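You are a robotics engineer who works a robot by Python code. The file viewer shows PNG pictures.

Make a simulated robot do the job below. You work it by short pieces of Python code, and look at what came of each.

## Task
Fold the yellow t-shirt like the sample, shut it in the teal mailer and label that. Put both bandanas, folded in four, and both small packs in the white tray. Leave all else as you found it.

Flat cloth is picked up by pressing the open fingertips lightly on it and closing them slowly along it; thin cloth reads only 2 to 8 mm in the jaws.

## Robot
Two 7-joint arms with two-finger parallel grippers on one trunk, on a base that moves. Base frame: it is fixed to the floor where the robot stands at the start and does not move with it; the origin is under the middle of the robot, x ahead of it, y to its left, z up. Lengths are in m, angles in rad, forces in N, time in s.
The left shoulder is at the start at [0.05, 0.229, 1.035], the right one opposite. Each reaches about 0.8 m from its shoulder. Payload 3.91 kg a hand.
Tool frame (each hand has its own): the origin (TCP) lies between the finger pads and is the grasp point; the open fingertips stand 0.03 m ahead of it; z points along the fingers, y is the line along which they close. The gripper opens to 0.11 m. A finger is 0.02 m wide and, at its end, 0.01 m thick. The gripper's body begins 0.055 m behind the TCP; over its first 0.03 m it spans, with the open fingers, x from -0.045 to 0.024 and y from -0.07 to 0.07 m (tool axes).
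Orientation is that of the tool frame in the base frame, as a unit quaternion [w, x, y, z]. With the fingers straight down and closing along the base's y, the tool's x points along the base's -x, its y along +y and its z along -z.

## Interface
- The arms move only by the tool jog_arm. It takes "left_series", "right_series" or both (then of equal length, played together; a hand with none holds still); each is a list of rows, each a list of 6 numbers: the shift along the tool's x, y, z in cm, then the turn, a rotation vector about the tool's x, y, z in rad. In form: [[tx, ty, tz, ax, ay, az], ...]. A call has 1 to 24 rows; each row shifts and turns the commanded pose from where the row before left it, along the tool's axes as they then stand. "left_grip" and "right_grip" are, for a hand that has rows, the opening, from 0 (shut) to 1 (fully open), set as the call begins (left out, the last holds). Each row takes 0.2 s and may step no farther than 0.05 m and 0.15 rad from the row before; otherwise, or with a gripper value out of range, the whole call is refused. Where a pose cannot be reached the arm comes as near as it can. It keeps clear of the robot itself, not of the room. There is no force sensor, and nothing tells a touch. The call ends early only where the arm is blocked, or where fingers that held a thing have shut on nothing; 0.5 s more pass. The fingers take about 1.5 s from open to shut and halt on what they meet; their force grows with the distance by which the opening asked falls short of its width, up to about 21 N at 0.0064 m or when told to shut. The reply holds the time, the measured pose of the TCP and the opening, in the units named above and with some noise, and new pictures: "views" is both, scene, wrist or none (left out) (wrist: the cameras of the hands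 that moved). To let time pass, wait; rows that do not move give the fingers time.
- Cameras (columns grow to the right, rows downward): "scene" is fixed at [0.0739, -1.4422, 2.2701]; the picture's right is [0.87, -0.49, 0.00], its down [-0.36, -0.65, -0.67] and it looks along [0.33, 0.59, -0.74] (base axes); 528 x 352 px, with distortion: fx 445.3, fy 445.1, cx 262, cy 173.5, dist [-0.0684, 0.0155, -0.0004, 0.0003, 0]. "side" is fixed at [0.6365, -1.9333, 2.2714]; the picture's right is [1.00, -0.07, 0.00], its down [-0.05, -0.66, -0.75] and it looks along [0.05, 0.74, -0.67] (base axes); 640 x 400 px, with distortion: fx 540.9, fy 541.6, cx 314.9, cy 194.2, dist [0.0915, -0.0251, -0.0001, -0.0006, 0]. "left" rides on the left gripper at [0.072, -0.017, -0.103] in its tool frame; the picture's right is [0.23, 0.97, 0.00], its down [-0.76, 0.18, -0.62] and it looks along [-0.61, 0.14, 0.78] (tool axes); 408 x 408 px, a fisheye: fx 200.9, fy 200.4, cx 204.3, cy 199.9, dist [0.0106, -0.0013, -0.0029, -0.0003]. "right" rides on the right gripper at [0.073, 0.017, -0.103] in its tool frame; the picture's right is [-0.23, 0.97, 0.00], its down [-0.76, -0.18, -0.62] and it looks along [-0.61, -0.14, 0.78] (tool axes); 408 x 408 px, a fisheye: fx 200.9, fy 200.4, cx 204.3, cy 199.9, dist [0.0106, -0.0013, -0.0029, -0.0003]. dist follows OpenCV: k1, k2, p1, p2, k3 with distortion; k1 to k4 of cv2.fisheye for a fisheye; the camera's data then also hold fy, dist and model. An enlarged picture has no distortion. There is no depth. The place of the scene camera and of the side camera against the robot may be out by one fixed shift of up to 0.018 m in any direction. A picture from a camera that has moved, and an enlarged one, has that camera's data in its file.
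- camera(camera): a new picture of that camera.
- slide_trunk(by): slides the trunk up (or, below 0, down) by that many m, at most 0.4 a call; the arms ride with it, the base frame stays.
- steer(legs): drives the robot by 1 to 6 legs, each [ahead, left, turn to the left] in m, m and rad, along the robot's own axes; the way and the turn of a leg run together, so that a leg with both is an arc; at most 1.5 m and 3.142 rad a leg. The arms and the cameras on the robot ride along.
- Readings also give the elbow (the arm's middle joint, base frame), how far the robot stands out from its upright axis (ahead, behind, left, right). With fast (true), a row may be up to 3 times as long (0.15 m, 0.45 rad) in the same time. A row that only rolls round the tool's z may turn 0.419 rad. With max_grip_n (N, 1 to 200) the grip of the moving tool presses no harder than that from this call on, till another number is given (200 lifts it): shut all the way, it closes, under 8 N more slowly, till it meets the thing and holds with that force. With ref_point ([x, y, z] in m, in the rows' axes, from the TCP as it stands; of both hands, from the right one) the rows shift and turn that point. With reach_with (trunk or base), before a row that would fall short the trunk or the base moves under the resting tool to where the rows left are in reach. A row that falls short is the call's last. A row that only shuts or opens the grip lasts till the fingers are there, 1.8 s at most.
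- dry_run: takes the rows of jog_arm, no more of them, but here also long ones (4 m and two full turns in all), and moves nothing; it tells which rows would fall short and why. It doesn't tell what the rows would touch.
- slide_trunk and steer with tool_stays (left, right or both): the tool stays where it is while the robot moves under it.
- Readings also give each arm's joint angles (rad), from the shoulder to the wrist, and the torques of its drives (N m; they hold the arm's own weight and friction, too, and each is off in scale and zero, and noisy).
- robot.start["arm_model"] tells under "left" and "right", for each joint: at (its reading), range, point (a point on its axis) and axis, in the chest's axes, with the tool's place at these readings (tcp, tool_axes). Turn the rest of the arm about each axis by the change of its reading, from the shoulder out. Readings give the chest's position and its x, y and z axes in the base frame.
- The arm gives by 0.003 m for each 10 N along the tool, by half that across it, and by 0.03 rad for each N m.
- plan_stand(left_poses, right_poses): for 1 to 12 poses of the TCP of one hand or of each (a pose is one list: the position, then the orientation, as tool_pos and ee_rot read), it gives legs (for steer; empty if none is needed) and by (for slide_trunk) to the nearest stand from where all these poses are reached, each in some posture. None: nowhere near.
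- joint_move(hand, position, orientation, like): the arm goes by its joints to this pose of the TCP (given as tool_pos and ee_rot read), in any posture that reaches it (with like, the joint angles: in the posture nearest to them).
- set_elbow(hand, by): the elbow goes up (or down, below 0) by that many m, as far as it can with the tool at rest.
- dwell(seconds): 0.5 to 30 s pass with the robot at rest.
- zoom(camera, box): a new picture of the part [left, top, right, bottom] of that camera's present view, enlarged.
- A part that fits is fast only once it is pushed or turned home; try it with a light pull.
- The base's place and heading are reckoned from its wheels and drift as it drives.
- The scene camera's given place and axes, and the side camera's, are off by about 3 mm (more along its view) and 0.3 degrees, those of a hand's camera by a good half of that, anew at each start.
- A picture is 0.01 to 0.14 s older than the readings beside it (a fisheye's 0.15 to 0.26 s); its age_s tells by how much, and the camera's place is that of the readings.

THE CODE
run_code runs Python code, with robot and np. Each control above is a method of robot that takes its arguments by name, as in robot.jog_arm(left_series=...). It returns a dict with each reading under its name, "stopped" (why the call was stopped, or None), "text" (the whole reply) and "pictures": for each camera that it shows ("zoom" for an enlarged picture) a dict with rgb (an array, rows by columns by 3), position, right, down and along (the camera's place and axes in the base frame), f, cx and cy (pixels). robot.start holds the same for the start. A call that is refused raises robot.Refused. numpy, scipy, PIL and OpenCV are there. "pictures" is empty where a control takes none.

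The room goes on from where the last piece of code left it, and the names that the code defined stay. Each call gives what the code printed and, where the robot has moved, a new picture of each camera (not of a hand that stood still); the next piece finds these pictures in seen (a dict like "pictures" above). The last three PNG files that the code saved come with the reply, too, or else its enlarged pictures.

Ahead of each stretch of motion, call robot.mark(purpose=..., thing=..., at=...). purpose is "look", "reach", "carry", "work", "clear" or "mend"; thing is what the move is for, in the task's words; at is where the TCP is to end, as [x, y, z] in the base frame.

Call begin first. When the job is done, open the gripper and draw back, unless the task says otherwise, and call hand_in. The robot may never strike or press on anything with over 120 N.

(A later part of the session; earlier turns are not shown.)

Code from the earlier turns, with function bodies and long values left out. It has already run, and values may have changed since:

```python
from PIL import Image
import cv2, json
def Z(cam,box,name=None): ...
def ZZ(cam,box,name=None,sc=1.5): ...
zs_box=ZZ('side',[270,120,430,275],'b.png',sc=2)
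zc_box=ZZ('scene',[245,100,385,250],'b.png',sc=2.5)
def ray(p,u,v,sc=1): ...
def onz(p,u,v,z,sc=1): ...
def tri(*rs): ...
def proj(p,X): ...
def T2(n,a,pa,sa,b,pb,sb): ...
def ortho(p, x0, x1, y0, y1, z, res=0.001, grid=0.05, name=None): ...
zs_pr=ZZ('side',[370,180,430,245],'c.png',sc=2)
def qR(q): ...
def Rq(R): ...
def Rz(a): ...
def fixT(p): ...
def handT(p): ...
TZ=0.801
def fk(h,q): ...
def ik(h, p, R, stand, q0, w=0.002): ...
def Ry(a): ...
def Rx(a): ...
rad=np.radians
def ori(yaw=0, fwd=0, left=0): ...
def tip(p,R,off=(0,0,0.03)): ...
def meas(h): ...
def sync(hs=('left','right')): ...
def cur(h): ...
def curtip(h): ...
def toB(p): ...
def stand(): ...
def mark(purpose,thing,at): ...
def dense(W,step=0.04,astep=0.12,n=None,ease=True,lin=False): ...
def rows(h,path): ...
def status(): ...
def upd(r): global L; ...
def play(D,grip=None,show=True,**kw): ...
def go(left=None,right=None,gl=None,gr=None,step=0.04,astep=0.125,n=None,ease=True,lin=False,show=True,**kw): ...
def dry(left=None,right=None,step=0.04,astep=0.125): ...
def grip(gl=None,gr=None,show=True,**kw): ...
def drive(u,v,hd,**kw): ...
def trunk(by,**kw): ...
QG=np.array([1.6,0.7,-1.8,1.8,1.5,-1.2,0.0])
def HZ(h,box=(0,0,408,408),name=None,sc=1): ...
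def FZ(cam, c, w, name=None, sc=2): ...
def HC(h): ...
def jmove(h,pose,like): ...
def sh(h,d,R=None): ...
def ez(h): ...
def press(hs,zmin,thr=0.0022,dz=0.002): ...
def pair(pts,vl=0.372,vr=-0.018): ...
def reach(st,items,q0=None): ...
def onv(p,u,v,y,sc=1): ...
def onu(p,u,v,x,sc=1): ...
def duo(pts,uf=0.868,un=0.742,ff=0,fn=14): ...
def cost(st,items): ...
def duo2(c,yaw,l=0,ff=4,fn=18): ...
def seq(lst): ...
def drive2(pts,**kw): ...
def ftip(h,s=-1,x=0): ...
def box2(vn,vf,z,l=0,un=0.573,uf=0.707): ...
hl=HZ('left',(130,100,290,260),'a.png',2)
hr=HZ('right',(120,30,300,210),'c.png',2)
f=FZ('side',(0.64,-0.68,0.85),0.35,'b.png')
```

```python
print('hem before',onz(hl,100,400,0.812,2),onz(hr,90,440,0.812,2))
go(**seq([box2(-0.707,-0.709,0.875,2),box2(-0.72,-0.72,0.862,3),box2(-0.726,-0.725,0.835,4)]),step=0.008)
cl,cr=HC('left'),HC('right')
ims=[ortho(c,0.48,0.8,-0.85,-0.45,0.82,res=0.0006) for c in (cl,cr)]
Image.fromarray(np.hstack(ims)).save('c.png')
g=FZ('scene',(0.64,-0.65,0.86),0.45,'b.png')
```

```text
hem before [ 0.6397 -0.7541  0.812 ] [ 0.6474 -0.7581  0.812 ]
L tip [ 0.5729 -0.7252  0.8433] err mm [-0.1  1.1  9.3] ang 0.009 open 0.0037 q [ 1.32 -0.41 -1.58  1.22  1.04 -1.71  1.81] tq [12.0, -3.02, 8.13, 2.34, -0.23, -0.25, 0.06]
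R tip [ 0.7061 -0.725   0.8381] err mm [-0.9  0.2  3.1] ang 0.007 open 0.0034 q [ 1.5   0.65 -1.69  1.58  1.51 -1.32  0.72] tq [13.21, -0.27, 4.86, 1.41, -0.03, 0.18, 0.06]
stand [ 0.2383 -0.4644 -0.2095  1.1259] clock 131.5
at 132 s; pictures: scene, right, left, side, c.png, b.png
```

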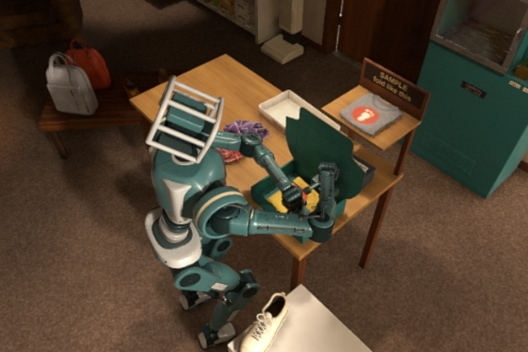

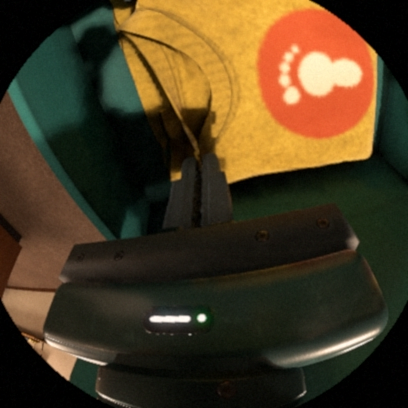

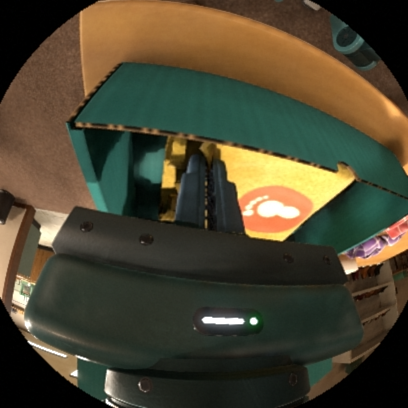

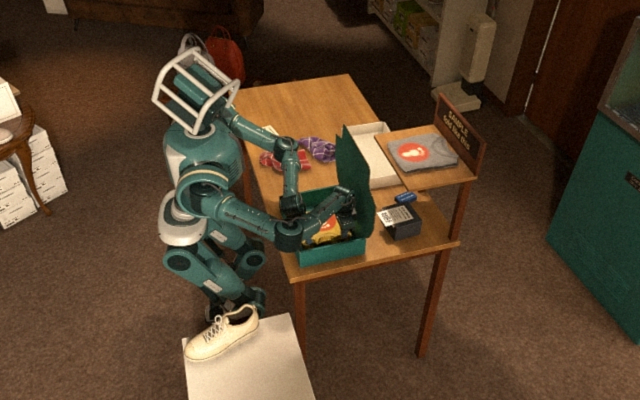

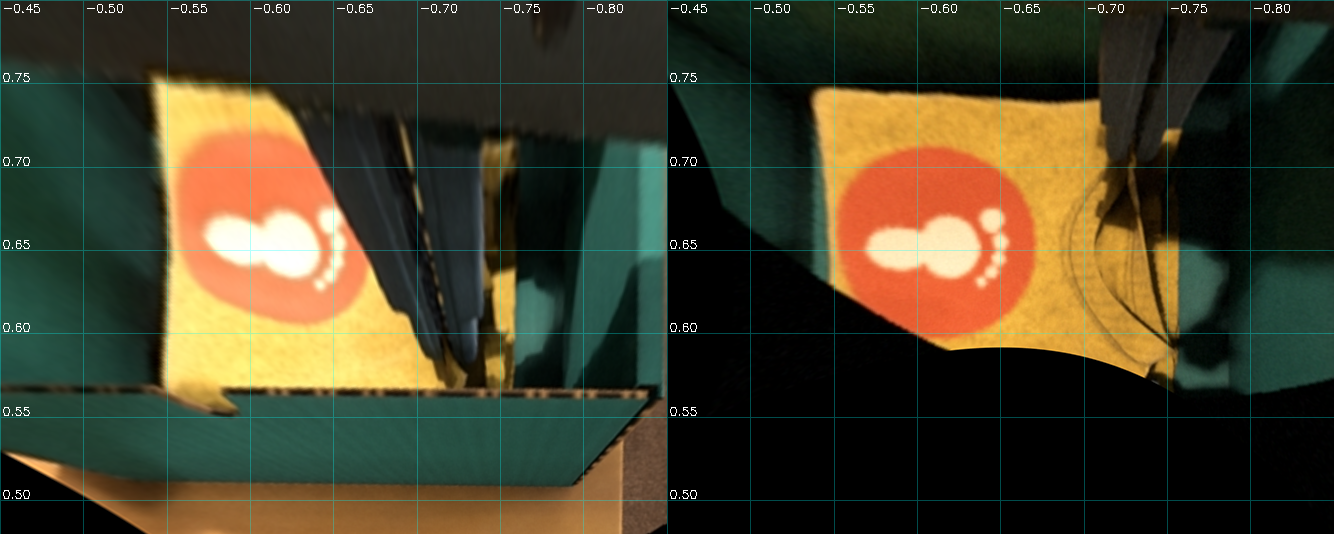

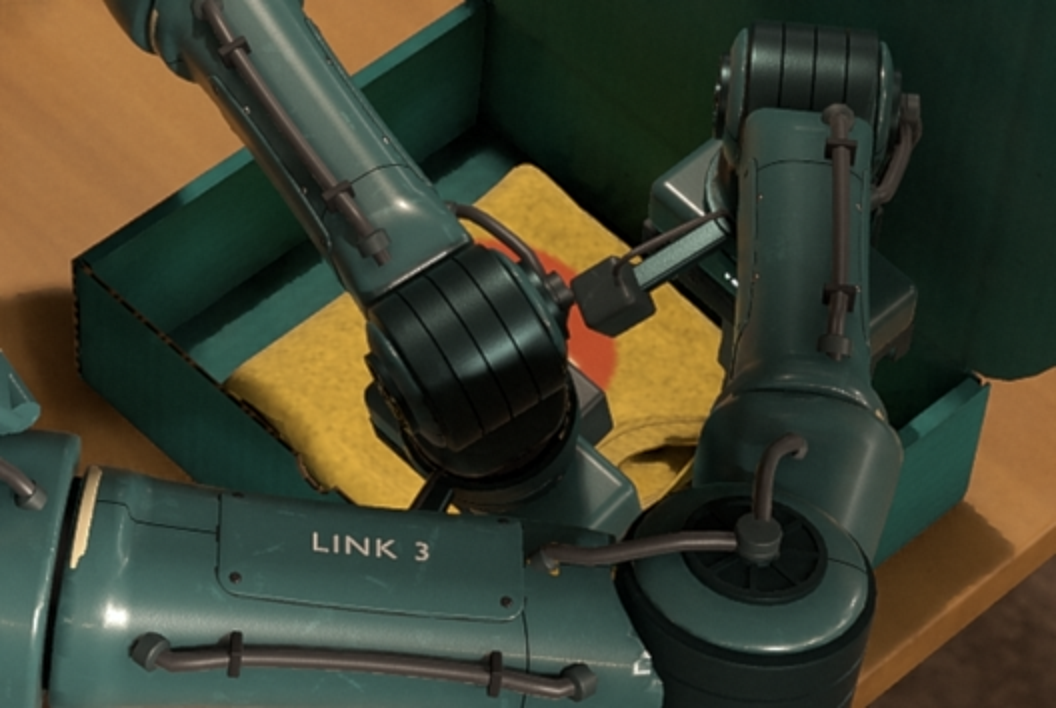

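```python
go(**seq([box2(-0.731,-0.731,0.828,-2)]),n=2)
mark('clear','yellow t-shirt',(0.63,-0.72,0.96))
go(**seq([box2(-0.736,-0.736,0.829,-3),box2(-0.745,-0.745,0.833,-5),box2(-0.745,-0.745,0.86,-5),box2(-0.71,-0.735,0.93,-3,un=0.56,uf=0.69)]),gl=0.038,gr=0.038,step=0.012,max_grip_n=200)
cl,cr=HC('left'),HC('right')
ims=[ortho(c,0.48,0.8,-0.85,-0.45,0.825,res=0.0006) for c in (cl,cr)]
Image.fromarray(np.hstack(ims)).save('c.png')
f=FZ('side',(0.64,-0.65,0.86),0.45,'a.png')
```

```text
L tip [ 0.572  -0.73    0.8369] err mm [-1.   1.3  9.9] ang 0.011 open 0.0037 q [ 1.29 -0.35 -1.59  1.31  0.98 -1.63  1.87] tq [12.53, -3.65, 8.68, 1.91, -0.22, -0.14, 0.0]
R tip [ 0.7063 -0.7305  0.8319] err mm [-0.7  0.5  3.9] ang 0.002 open 0.0034 q [ 1.51  0.61 -1.72  1.58  1.44 -1.36  0.78] tq [13.94, -0.52, 4.94, 1.38, -0.04, 0.04, 0.05]
stand [ 0.2382 -0.4643 -0.2095  1.1259] clock 132.5
L tip [ 0.5597 -0.7082  0.9377] err mm [-0.2  2.2  8.7] ang 0.015 open 0.0378 q [ 1.55 -0.29 -1.49  1.5   1.23 -1.72  1.98] tq [11.9, 0.59, 8.85, 0.76, -0.3, -0.21, 0.1]
R tip [ 0.6897 -0.7345  0.9337] err mm [-0.3  0.8  3.7] ang 0.010 open 0.0384 q [ 1.7   0.66 -1.66  1.68  1.58 -1.54  0.8 ] tq [12.73, -0.89, 5.06, 0.23, -0.04, -0.05, -0.03]
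stand [ 0.2382 -0.4643 -0.2095  1.1253] clock 135.2
at 135 s; pictures: scene, right, left, side, c.png, a.png
```

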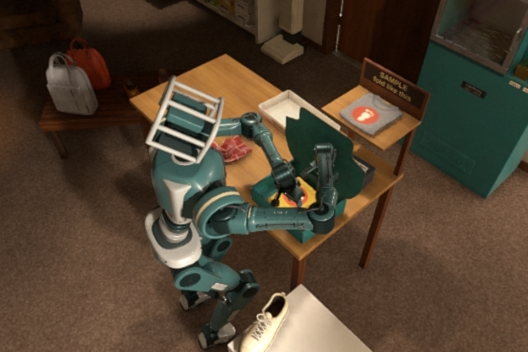

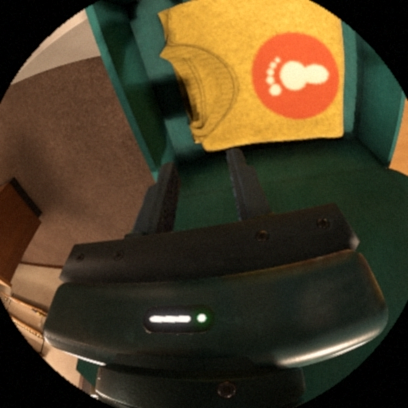

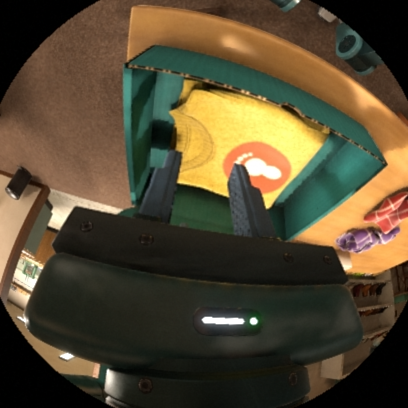

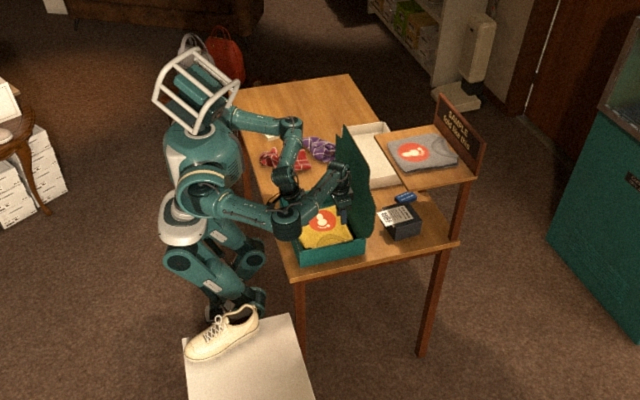

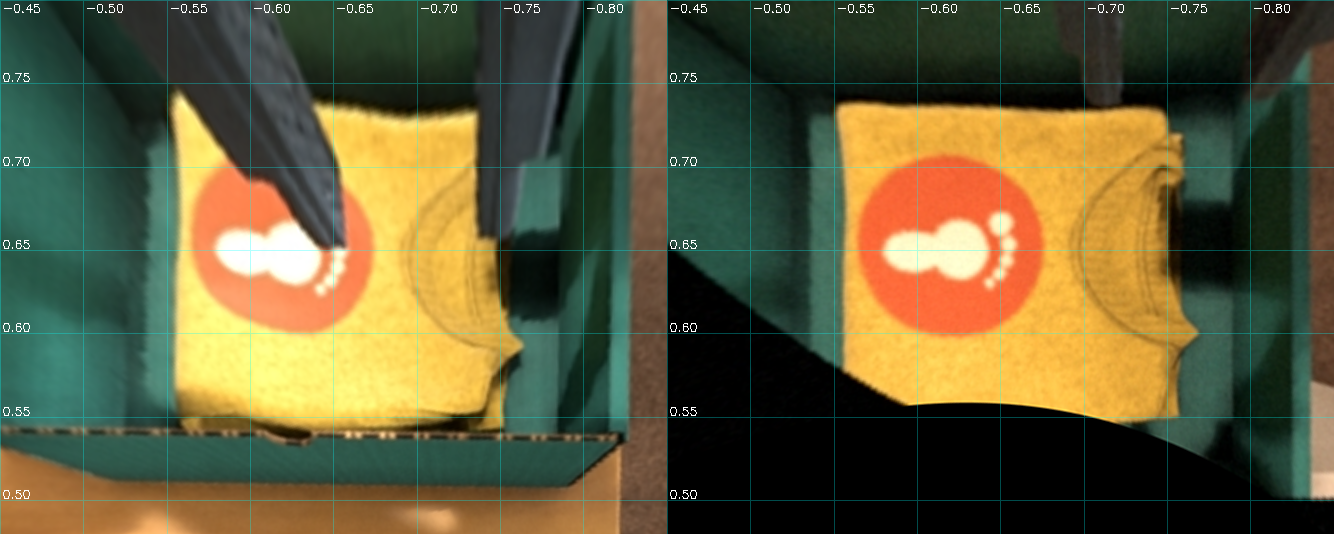

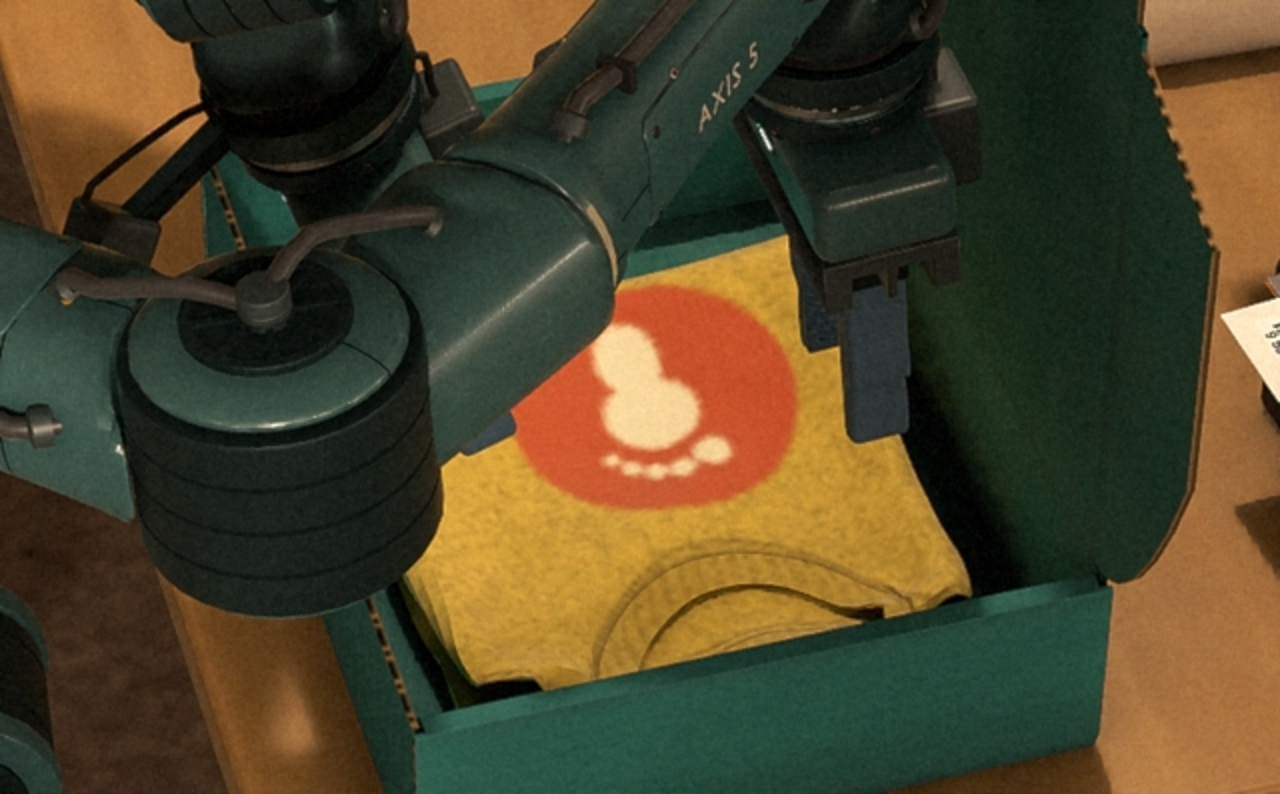

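```python
sync()
def orthoU(p,u,y0,y1,z0,z1,res=0.0006,grid=0.05):
    zs=np.arange(z1,z0,-res); ys=np.arange(y1,y0,-res); Zz,Y=np.meshgrid(zs,ys,indexing='ij')
    uv=proj(p,np.stack([np.full(Y.size,u),Y.ravel(),Zz.ravel()],1)).astype(np.float32)
    im=cv2.remap(np.ascontiguousarray(p['rgb']),uv[:,0].reshape(Y.shape),uv[:,1].reshape(Y.shape),cv2.INTER_CUBIC)
    im=(255*(im/255.)**0.6).astype(np.uint8); ov=im.copy()
    for z in np.arange(np.ceil(z0/grid)*grid,z1,grid):
        r=int(round((z1-z)/res)); cv2.line(ov,(0,r),(im.shape[1],r),(0,255,255),1); [cv2.putText(i,'%.2f'%z,(2,r-2),0,0.4,(255,255,255),1) for i in (im,ov)]
    for y in np.arange(np.ceil(y0/grid)*grid,y1,grid):
        c=int(round((y1-y)/res)); cv2.line(ov,(c,0),(c,im.shape[0]),(0,255,255),1); [cv2.putText(i,'%.2f'%y,(c+2,12),0,0.4,(255,255,255),1) for i in (im,ov)]
    return cv2.addWeighted(ov,0.3,im,0.7,0)
Image.fromarray(orthoU(fixT(zc_box),0.758,-0.9,-0.4,0.8,1.2,0.0005)).save('a.png')
CL=np.array([0.759,-0.510]); CR=np.array([0.759,-0.787])
def wing(h,a,w=0.04,z=1.06,back=0,lean=40,c=None):
    s=1 if h=='left' else -1; c=(CL if s>0 else CR) if c is None else c
    Rr=Rz(s*rad(a)); R=Rr@ori(-90*s,0,-s*lean)
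    p=np.array([c[0],c[1],z])+Rr@np.array([0,s*w,0])
    return tip(p-back*R[:,2],R)
def flap(a,v=-0.66,r=0.025,back=0,c=(0.76,1.114),yaw=90):
    Rr=Ry(-rad(a)); R=Rr@ori(yaw); p=np.array([c[0],v,c[1]])+Rr@np.array([0,0,r])
    return tip(p-back*R[:,2],R)
for st in (stand(),(0.27,-0.475,rad(-5),1.126)):
    print(st)
    for h in ('left','right'):
        q=QG.copy()
        for a,b in ((0,0.06),(0,0),(45,0),(90,0),(115,0),(135,0)):
            q,e,pts=ik(h,*wing(h,a,back=b),st,q); print(' ',h,a,np.round(q,2),'%.4f'%e,'elbow',pts[3].round(2),'wrist',pts[5].round(2))
    q=QG.copy()
    for a,b in ((0,0.05),(0,0),(45,0),(90,0),(115,0),(135,0)):
        q,e,pts=ik('right',*flap(a,back=b),st,q); print('  flap',a,np.round(q,2),'%.4f'%e,'elbow',pts[3].round(2),'wrist',pts[5].round(2))
```

```text
[ 0.2382 -0.4643 -0.2095  1.1253]
  left 0 [ 1.74  0.89 -1.33  1.61  2.08 -1.35 -0.57] 0.0000 elbow [ 0.58 -0.07  1.16] wrist [ 0.76 -0.29  1.27]
  left 0 [ 1.66  0.83 -1.37  1.65  2.   -1.22 -0.54] 0.0000 elbow [ 0.6  -0.09  1.15] wrist [ 0.76 -0.33  1.23]
  left 45 [ 1.71  0.81 -1.36  2.09  1.34 -1.27  0.76] 0.0001 elbow [ 0.6  -0.09  1.16] wrist [ 0.63 -0.38  1.23]
  left 90 [ 1.83  0.38 -1.48  1.97  1.17 -1.79  1.72] 0.0000 elbow [ 0.63 -0.22  1.2 ] wrist [ 0.58 -0.51  1.23]
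  left 115 [ 1.87  0.14 -1.56  1.68  1.27 -1.97  2.06] 0.0000 elbow [ 0.63 -0.29  1.22] wrist [ 0.59 -0.59  1.23]
  left 135 [ 1.97 -0.03 -1.73  1.37  1.48 -1.97  2.25] 0.0000 elbow [ 0.61 -0.34  1.24] wrist [ 0.63 -0.64  1.23]
  right 0 [ 1.89  0.41 -2.14  0.22  2.75 -1.97 -1.79] 0.0089 elbow [ 0.49 -0.86  1.21] wrist [ 0.75 -1.    1.27]
  right 0 [ 1.92  0.52 -2.15  0.6   2.76 -1.73 -1.71] 0.0000 elbow [ 0.47 -0.89  1.21] wrist [ 0.76 -0.97  1.23]
  right 45 [ 2.44  0.86 -2.53  1.57  2.61 -0.84 -0.84] 0.0001 elbow [ 0.34 -0.95  1.28] wrist [ 0.63 -0.92  1.23]
  right 90 [ 2.6   0.77 -2.53  1.99  1.61 -0.71  0.9 ] 0.0001 elbow [ 0.33 -0.93  1.32] wrist [ 0.58 -0.79  1.23]
  right 115 [ 2.59  0.48 -2.51  1.97  1.54 -0.89  1.54] 0.0000 elbow [ 0.37 -0.86  1.36] wrist [ 0.59 -0.71  1.23]
  right 135 [ 2.53  0.27 -2.48  1.82  1.69 -1.08  1.82] 0.0000 elbow [ 0.41 -0.81  1.36] wrist [ 0.63 -0.66  1.23]
  flap 0 [ 2.12  0.05 -1.68  0.61  1.97 -1.97 -1.17] 0.0002 elbow [ 0.5  -0.75  1.29] wrist [ 0.76 -0.66  1.41]
  flap 0 [ 2.06  0.16 -1.69  0.85  1.97 -1.85 -1.06] 0.0000 elbow [ 0.5  -0.78  1.27] wrist [ 0.76 -0.66  1.36]
  flap 45 [ 2.01  0.64 -1.56  1.91  1.3  -1.34 -0.45] 0.0001 elbow [ 0.43 -0.91  1.24] wrist [ 0.59 -0.66  1.29]
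  flap 90 [ 1.64  0.78 -1.69  2.33 -0.03 -1.34  0.08] 0.0001 elbow [ 0.43 -0.95  1.14] wrist [ 0.52 -0.66  1.11]
  flap 115 [ 1.46  0.71 -1.87  2.16 -0.78 -1.44  0.35] 0.0000 elbow [ 0.44 -0.93  1.09] wrist [ 0.54 -0.66  1.01]
  flap 135 [ 1.37  0.58 -1.95  1.87 -1.18 -1.6   0.56] 0.0000 elbow [ 0.46 -0.9   1.06] wrist [ 0.59 -0.66  0.94]
(0.27, -0.475, np.float64(-0.08726646259971647), 1.126)
  left 0 [ 1.72  0.78 -1.3   1.64  2.08 -1.34 -0.56] 0.0000 elbow [ 0.59 -0.07  1.17] wrist [ 0.76 -0.29  1.27]
  left 0 [ 1.65  0.71 -1.35  1.67  2.   -1.22 -0.52] 0.0000 elbow [ 0.6  -0.09  1.15] wrist [ 0.76 -0.33  1.23]
  left 45 [ 1.69  0.7  -1.34  2.11  1.33 -1.27  0.78] 0.0001 elbow [ 0.6  -0.09  1.16] wrist [ 0.63 -0.38  1.23]
  left 90 [ 1.83  0.26 -1.46  1.99  1.19 -1.78  1.74] 0.0000 elbow [ 0.64 -0.22  1.21] wrist [ 0.58 -0.51  1.23]
  left 115 [ 1.87  0.03 -1.53  1.7   1.28 -1.97  2.07] 0.0000 elbow [ 0.63 -0.29  1.22] wrist [ 0.59 -0.59  1.23]
  left 135 [ 1.98 -0.14 -1.69  1.39  1.49 -1.97  2.27] 0.0000 elbow [ 0.61 -0.34  1.25] wrist [ 0.63 -0.64  1.23]
  right 0 [ 1.74  0.9  -1.29  0.89  2.14 -1.93 -1.4 ] 0.0001 elbow [ 0.48 -0.95  1.17] wrist [ 0.76 -1.01  1.27]
  right 0 [ 1.63  0.96 -1.3   1.12  2.17 -1.76 -1.33] 0.0000 elbow [ 0.47 -0.97  1.14] wrist [ 0.76 -0.97  1.23]
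  right 45 [ 1.62  1.34 -1.3   1.83  1.92 -1.23 -0.38] 0.0001 elbow [ 0.36 -1.01  1.14] wrist [ 0.63 -0.92  1.23]
  right 90 [ 1.66  1.25 -1.29  2.22  1.28 -1.4   0.89] 0.0001 elbow [ 0.39 -1.    1.14] wrist [ 0.58 -0.79  1.23]
  right 115 [ 1.72  0.99 -1.35  2.2   1.13 -1.76  1.45] 0.0000 elbow [ 0.46 -0.97  1.16] wrist [ 0.59 -0.71  1.23]
  right 135 [ 1.78  0.78 -1.46  2.05  1.14 -1.97  1.81] 0.0000 elbow [ 0.51 -0.93  1.18] wrist [ 0.63 -0.66  1.23]
  flap 0 [ 2.14  0.37 -1.6   1.09  1.98 -1.97 -0.87] 0.0001 elbow [ 0.54 -0.82  1.29] wrist [ 0.76 -0.66  1.41]
  flap 0 [ 2.07  0.44 -1.62  1.25  1.96 -1.87 -0.8 ] 0.0000 elbow [ 0.54 -0.84  1.26] wrist [ 0.76 -0.66  1.36]
  flap 45 [ 2.05  0.81 -1.52  2.12  1.32 -1.47 -0.33] 0.0000 elbow [ 0.48 -0.94  1.23] wrist [ 0.59 -0.66  1.29]
  flap 90 [ 1.8   0.85 -1.87  2.47 -0.01 -1.54  0.2 ] 0.0170 elbow [ 0.49 -0.95  1.17] wrist [ 0.53 -0.65  1.11]
  flap 115 [ 1.62  0.79 -2.11  2.36 -0.77 -1.7   0.35] 0.0000 elbow [ 0.51 -0.94  1.13] wrist [ 0.54 -0.66  1.01]
  flap 135 [ 1.52  0.67 -2.19  2.07 -1.15 -1.86  0.48] 0.0000 elbow [ 0.53 -0.91  1.1 ] wrist [ 0.59 -0.66  0.94]
at 135 s; pictures: a.png
```

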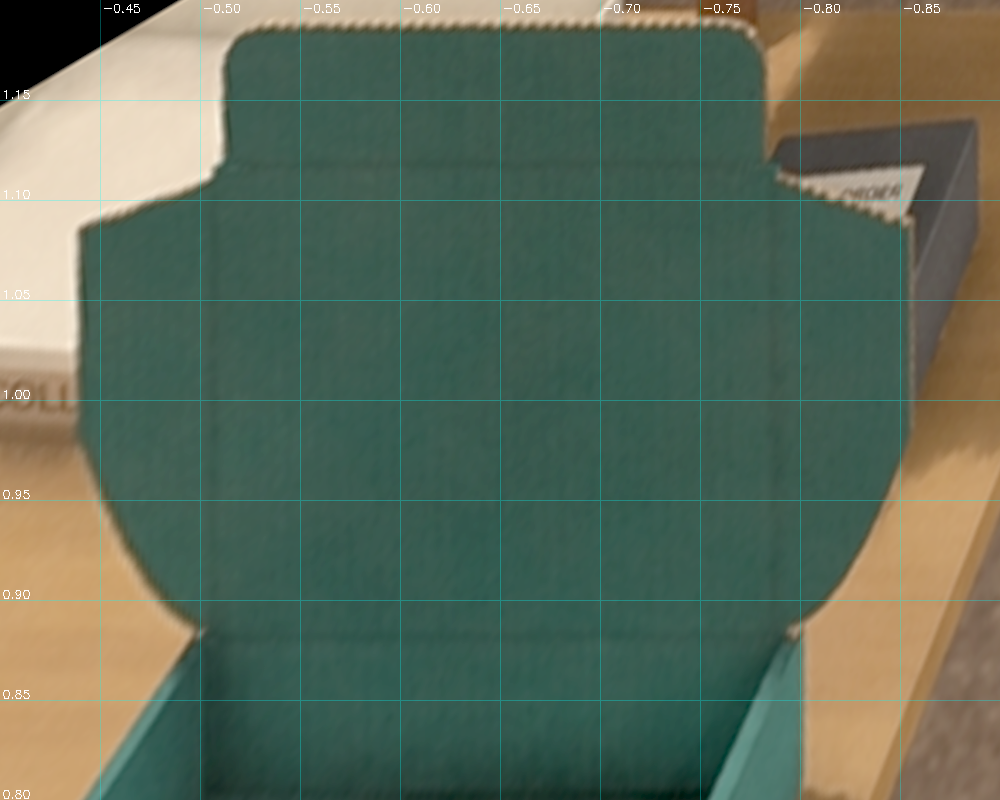

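```python
CL=np.array([0.760,-0.509]); CR=np.array([0.760,-0.787])
mark('reach','teal mailer',(0.76,-0.65,1.085))
W=dict(left=[tip((0.57,-0.60,1.01),ori(-10,15,-5)),tip((0.63,-0.47,1.09),ori(-45,15,-20))],right=[tip((0.64,-0.79,1.01),ori(10,8,3)),tip((0.58,-0.88,1.09),ori(45,15,20))])
r=dry(**W)
if 'short' not in r['text']:
    go(**W,gl=0.04,gr=0.04,show=False)
    drive(0.262,-0.47,rad(-5))
    trunk(0.05)
    W=dict(left=[wing('left',0,back=0.07)],right=[wing('right',0,back=0.07)])
    r=dry(**W)
```

```text
rows 10 every row is in reach
L tip [ 0.6529 -0.4291  1.0912] err mm [0. 0. 0.] ang 0.000 open 0.0409 q [ 1.75  0.68 -1.15  2.14  1.67 -1.64  0.97] tq [11.92, -1.03, 8.19, -2.18, -0.13, 0.28, -0.01]
R tip [ 0.6522 -0.8425  1.0884] err mm [0. 0. 0.] ang 0.000 open 0.0384 q [ 1.83  1.35 -1.34  1.77  2.   -1.66 -0.41] tq [8.01, -3.07, 4.63, 0.37, 0.25, 0.35, 0.04]
stand [ 0.2638 -0.468  -0.0935  1.1257] clock 138.8
rows 9 every row is in reach
at 140 s; pictures: scene, right, left, side
```

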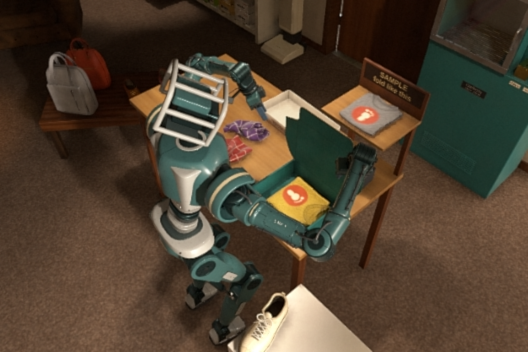

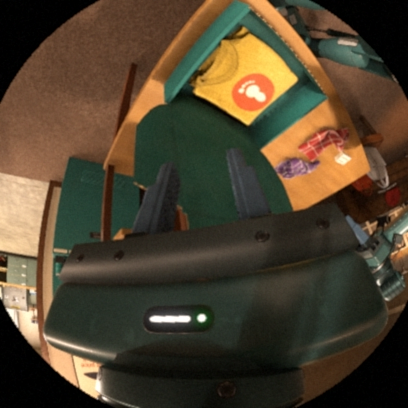

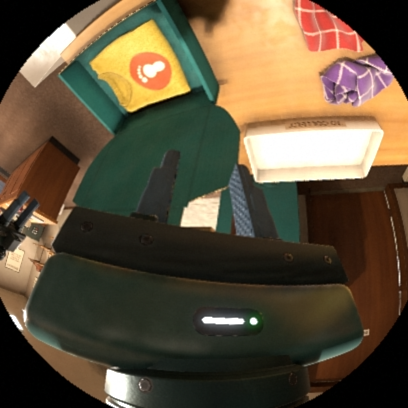

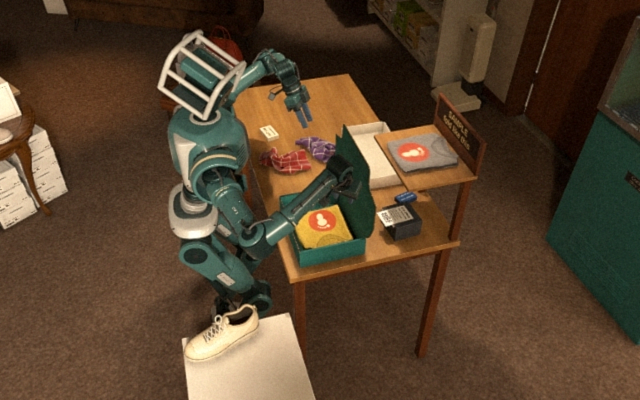

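```python
go(**W)
hl=HZ('left',(120,70,300,250),'a.png',2); hr=HZ('right',(110,70,290,250),'b.png',2)
f=FZ('side',(0.76,-0.65,1.08),0.6,'c.png')
```

```text
L tip [ 0.76   -0.4238  1.1146] err mm [0.  0.3 0.9] ang 0.005 open 0.0409 q [ 1.41  0.73 -1.    1.66  1.86 -1.45 -0.54] tq [14.14, 1.9, 9.3, 1.32, 0.32, 0.46, -0.04]
R tip [ 0.7595 -0.8719  1.1144] err mm [-0.5  0.1  0.8] ang 0.001 open 0.0384 q [ 1.68  0.9  -1.35  0.84  2.14 -1.88 -1.51] tq [12.92, -2.19, 3.55, 1.68, 0.52, 0.11, 0.08]
stand [ 0.2639 -0.468  -0.0935  1.1758] clock 142.4
at 142 s; pictures: scene, right, left, side, a.png, b.png, c.png
```

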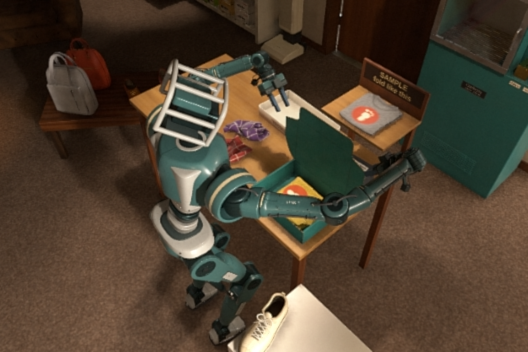

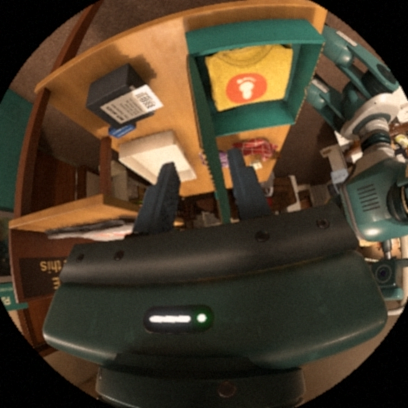

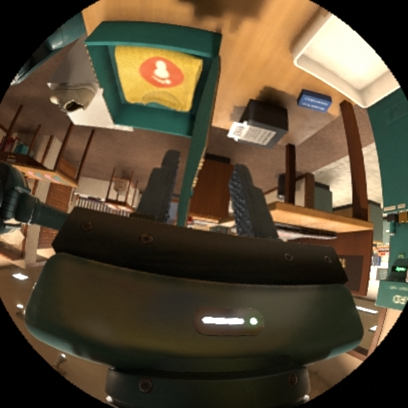

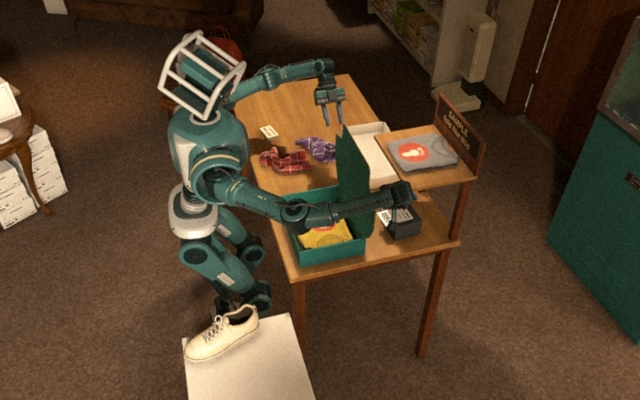

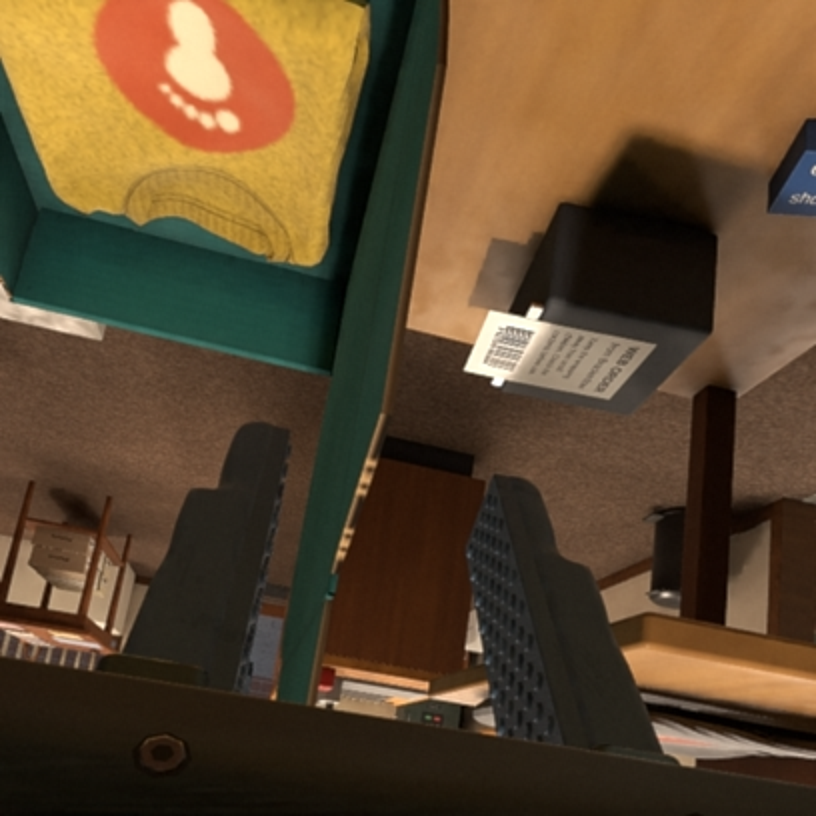

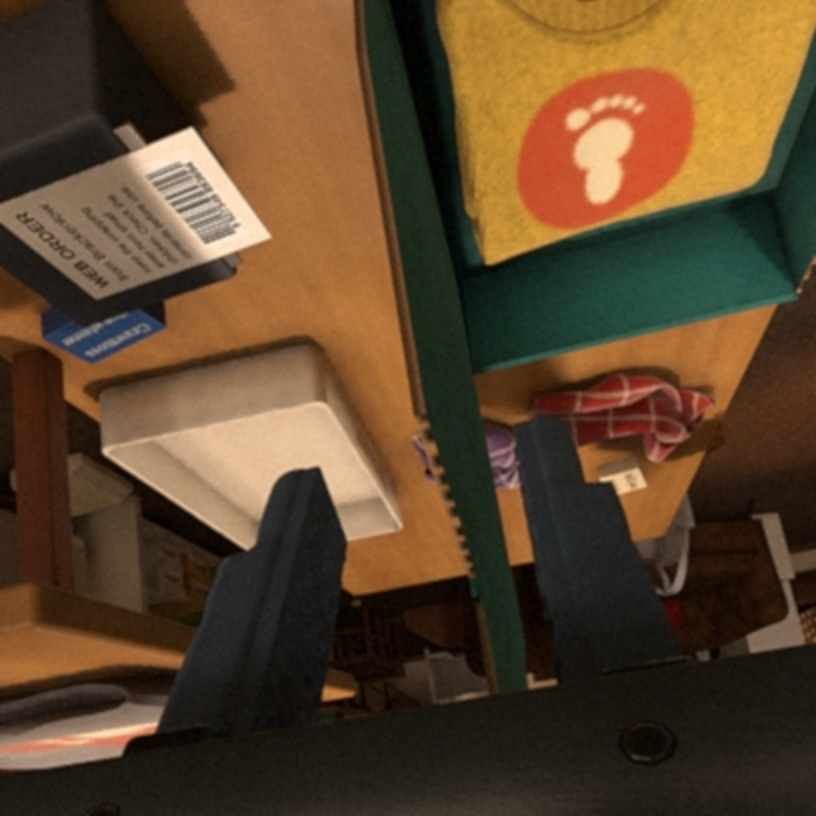

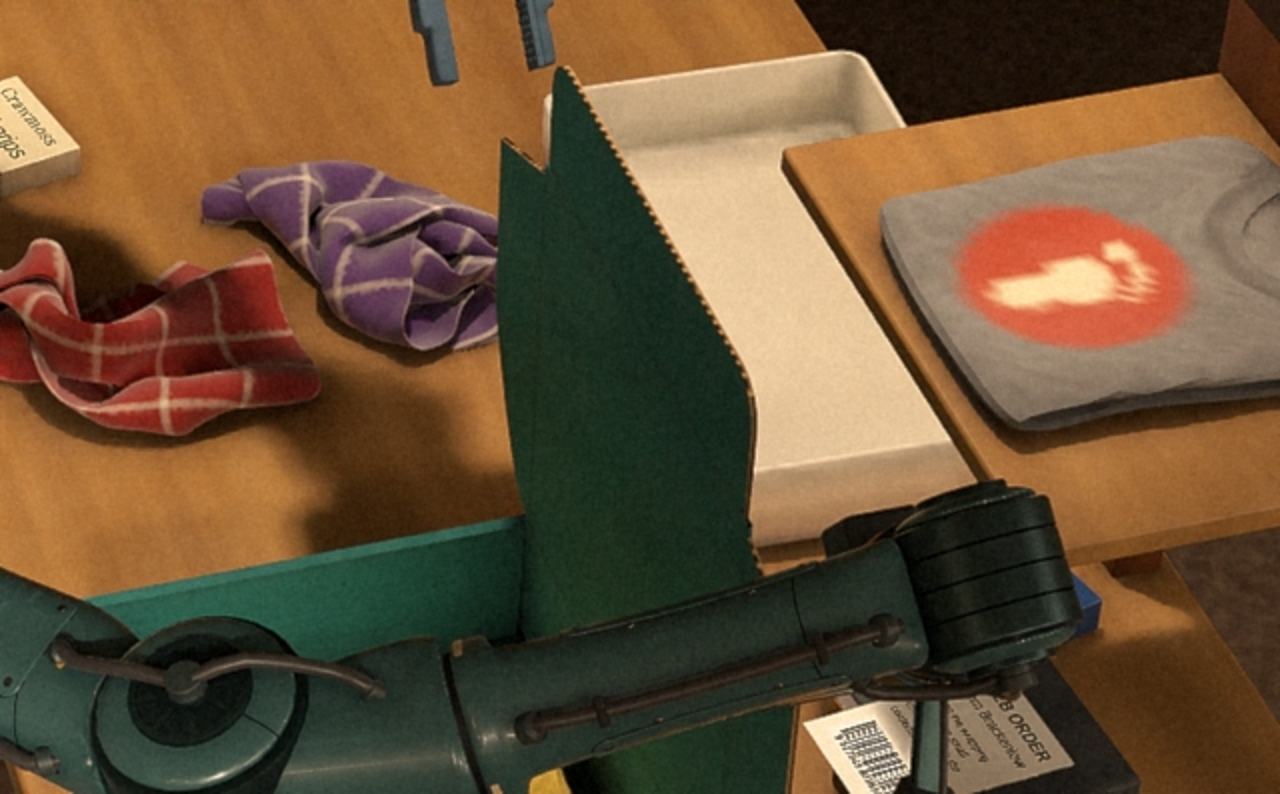

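```python
print('L tip',onz(hl,383,414,1.085,2),'root',onz(hl,333,577,1.108,2),'far hinge',onz(hl,331,374,0.879,2))
print('R tip',onz(hr,422,417,1.085,2),'root',onz(hr,469,578,1.108,2),'far hinge',onz(hr,473,372,0.879,2))
print(tri(ray(hl,383,414,2),ray(fixT(zs_box),569,69,2)),tri(ray(hr,422,417,2),ray(fixT(zs_box),775,443,2)))
SP=fixT(zs_pr); HL0,HR0=hl,hr
for n,a,b,c in (('front left',(491,310),(270,237),(357,399)),('front right',(463,370),(193,127),(468,565)),('back right',(609,400),(0,205),(804,469)),('back left',(657,343),(97,299),(685,308))):
    print(n,tri(ray(hl,*a,2),ray(hr,*b,2)),tri(ray(hl,*a,2),ray(SP,*c,2)))
print('bar',tri(ray(hl,537,313,2),ray(SP,423,362,2)),tri(ray(hl,497,382,2),ray(SP,565,562,2)))
print('disp bottom',onz(SP,578,747,TZ,2),onz(SP,881,662,TZ,2))
print('blue',tri(ray(hl,768,212,2),ray(SP,577,201,2)),[onz(SP,*p,0.823,2) for p in ((577,201),(850,197))],onz(SP,572,245,TZ,2),onz(SP,843,240,TZ,2))
```

```text
L tip [ 0.761 -0.449  1.085] root [ 0.7617 -0.5343  1.108 ] far hinge [ 0.754  -0.8074  0.879 ]
R tip [ 0.7621 -0.8458  1.085 ] root [ 0.764  -0.7629  1.108 ] far hinge [ 0.7582 -0.4951  0.879 ]
(array([ 0.7592, -0.4433,  1.0875]), np.float64(0.0012)) (array([ 0.7587, -0.8608,  1.0913]), np.float64(0.0021))
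front left (array([ 0.8467, -0.6843,  0.8788]), np.float64(0.0019)) (array([ 0.8445, -0.6846,  0.8778]), np.float64(0.0005))
front right (array([ 0.8513, -0.7596,  0.8793]), np.float64(0.0027)) (array([ 0.8493, -0.7605,  0.878 ]), np.float64(0.0004))
back right (array([ 0.9603, -0.7491,  0.8809]), np.float64(0.0007)) (array([ 0.9615, -0.7517,  0.8795]), np.float64(0.0007))
back left (array([ 0.9575, -0.6749,  0.8804]), np.float64(0.0022)) (array([ 0.9556, -0.6754,  0.8785]), np.float64(0.0005))
bar (array([ 0.8709, -0.6749,  0.8784]), np.float64(0.0019)) (array([ 0.8779, -0.7667,  0.8774]), np.float64(0.0001))
disp bottom [ 0.8878 -0.7725  0.801 ] [ 0.9908 -0.7652  0.801 ]
blue (array([ 0.963 , -0.5869,  0.8474]), np.float64(0.0041)) [array([ 0.9711, -0.5648,  0.823 ]), array([ 1.0572, -0.5879,  0.823 ])] [ 0.9727 -0.5623  0.801 ] [ 1.0591 -0.5849  0.801 ]
at 142 s; pictures: none, as the robot has not moved
```

```python
p,R=meas('left'); print([ (proj(f,p+R@np.array([0.01,s*0.0255,0.03]))[0]*2+0.5).round(1) for s in (-1,1)])
go(left=[wing('left',0)],right=[wing('right',0)],step=0.02,show=False)
grip(0.006,0.006,max_grip_n=6)
mark('work','teal mailer',(0.70,-0.65,1.083))
W=dict(left=[wing('left',a) for a in range(15,106,15)],right=[wing('right',a) for a in range(15,106,15)])
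r=dry(**W)
if 'short' not in r['text']:
    go(**W)
    hl=HZ('left',(100,30,320,250),'a.png',2); hr=HZ('right',(90,30,310,250),'b.png',2)
    f=FZ('scene',(0.72,-0.65,1.02),0.6,'c.png')
```

```text
[array([443.5,  81.5]), array([539.5,  65.6])]
L tip [ 0.7598 -0.4691  1.0607] err mm [-0.4 -0.1  0.7] ang 0.004 open 0.0056 q [ 1.34  0.65 -1.08  1.68  1.76 -1.32 -0.51] tq [14.81, 1.15, 9.45, 1.69, 0.28, 0.56, 0.09]
R tip [ 0.7603 -0.8271  1.0606] err mm [ 0.3 -0.1  0.6] ang 0.002 open 0.0071 q [ 1.55  0.95 -1.33  1.09  2.16 -1.69 -1.42] tq [12.86, -0.64, 4.4, 1.55, 0.64, 0.06, 0.04]
stand [ 0.2639 -0.468  -0.0935  1.1752] clock 147.1
rows 16 every row is in reach
L tip [ 0.7214 -0.5174  1.0607] err mm [-0.1  1.9  0.5] ang 0.008 open 0.0065 q [ 1.73  0.11 -1.54  1.84  1.1  -1.9   1.98] tq [14.29, -0.05, 9.8, -0.13, -0.59, 0.81, 0.02]
R tip [ 0.7213 -0.7779  1.0614] err mm [-0.3 -1.1  1.2] ang 0.013 open 0.0065 q [ 1.65  1.14 -1.46  2.25  1.03 -1.49  1.29] tq [9.14, -3.07, 5.04, 1.56, -0.06, 1.02, 0.0]
stand [ 0.2639 -0.4681 -0.0935  1.1754] clock 150.8
at 151 s; pictures: scene, right, left, side, a.png, b.png, c.png
```

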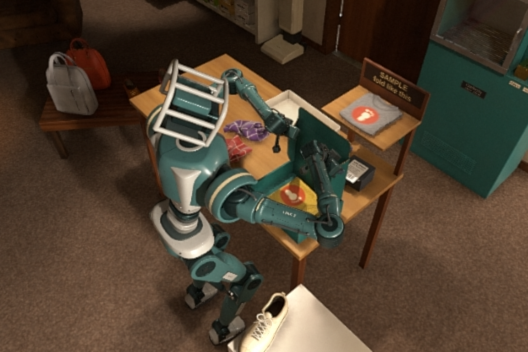

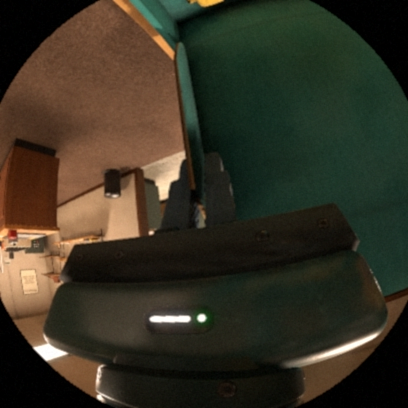

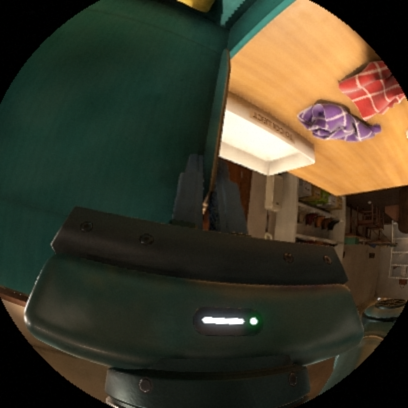

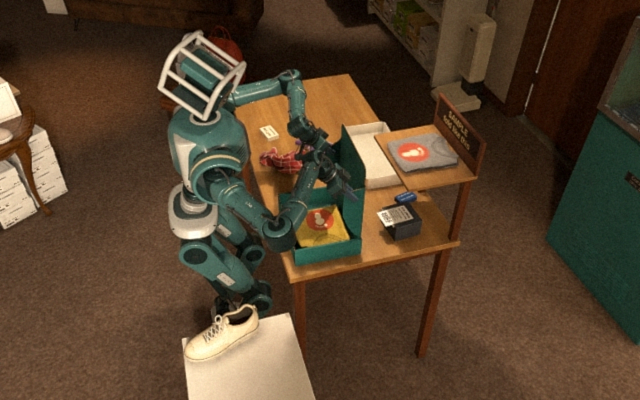

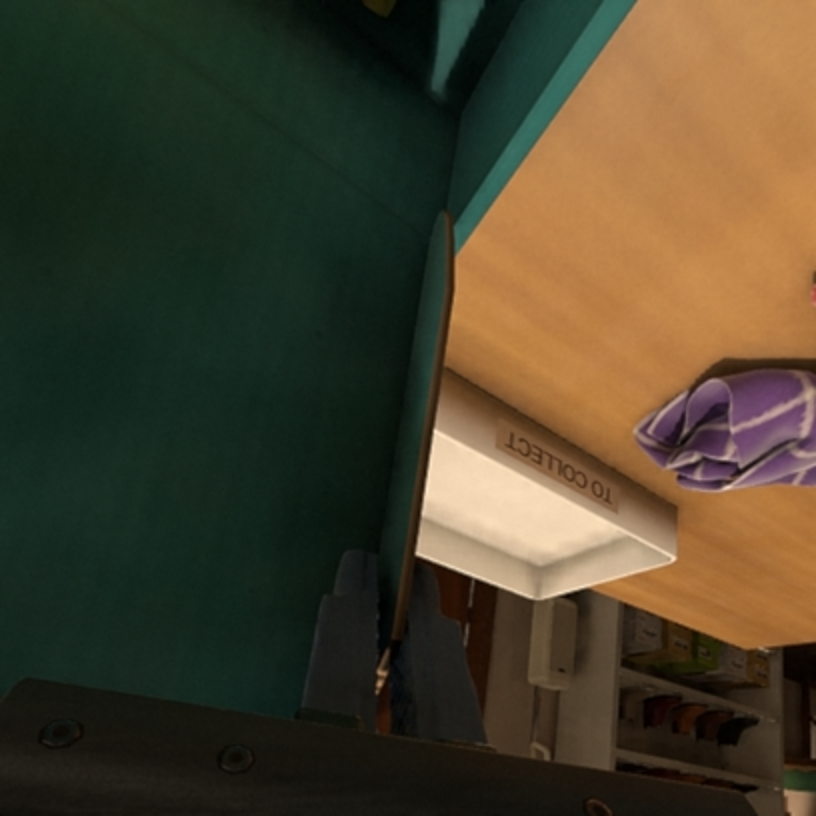

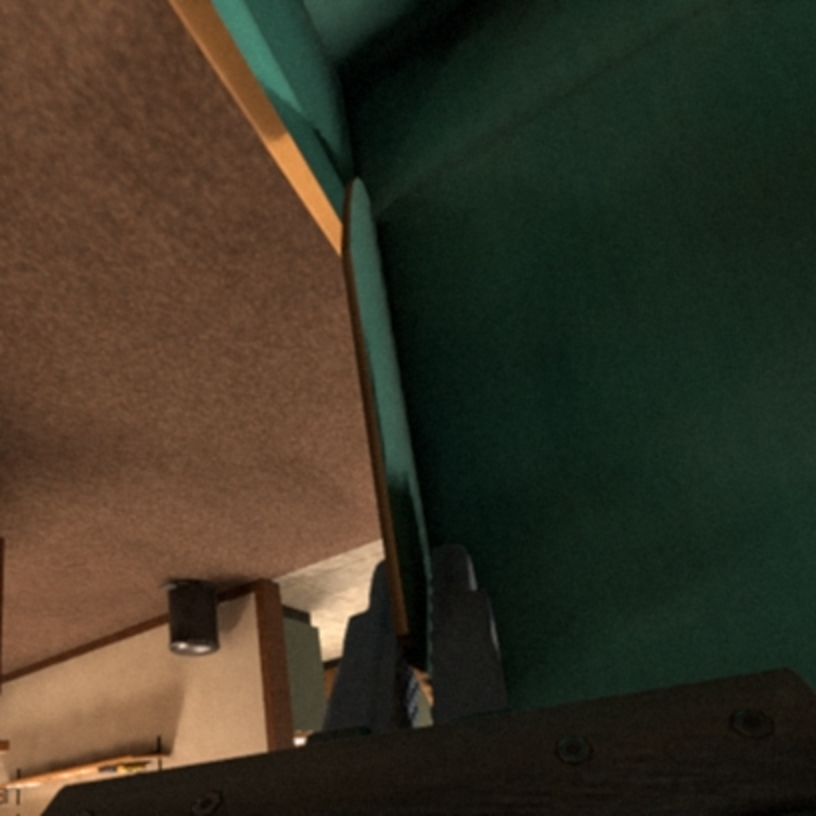

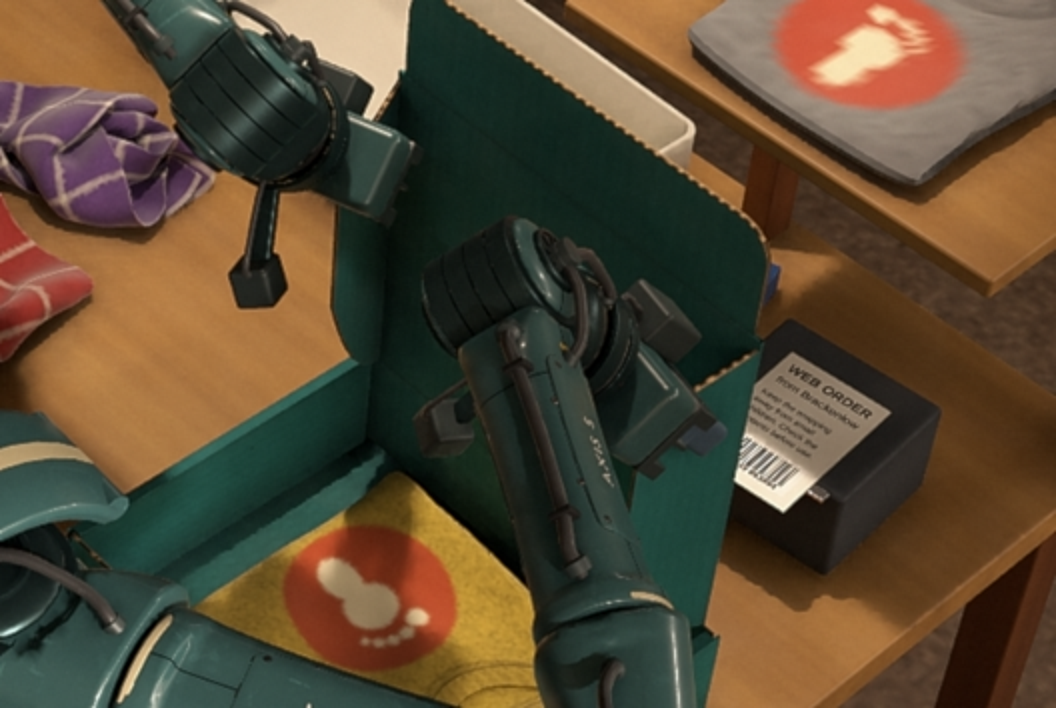

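```python
f=FZ('side',(0.66,-0.68,0.95),0.62,'a.png'); g=FZ('scene',(0.66,-0.68,0.92),0.62,'b.png')
```

```text
at 151 s; pictures: a.png, b.png
```

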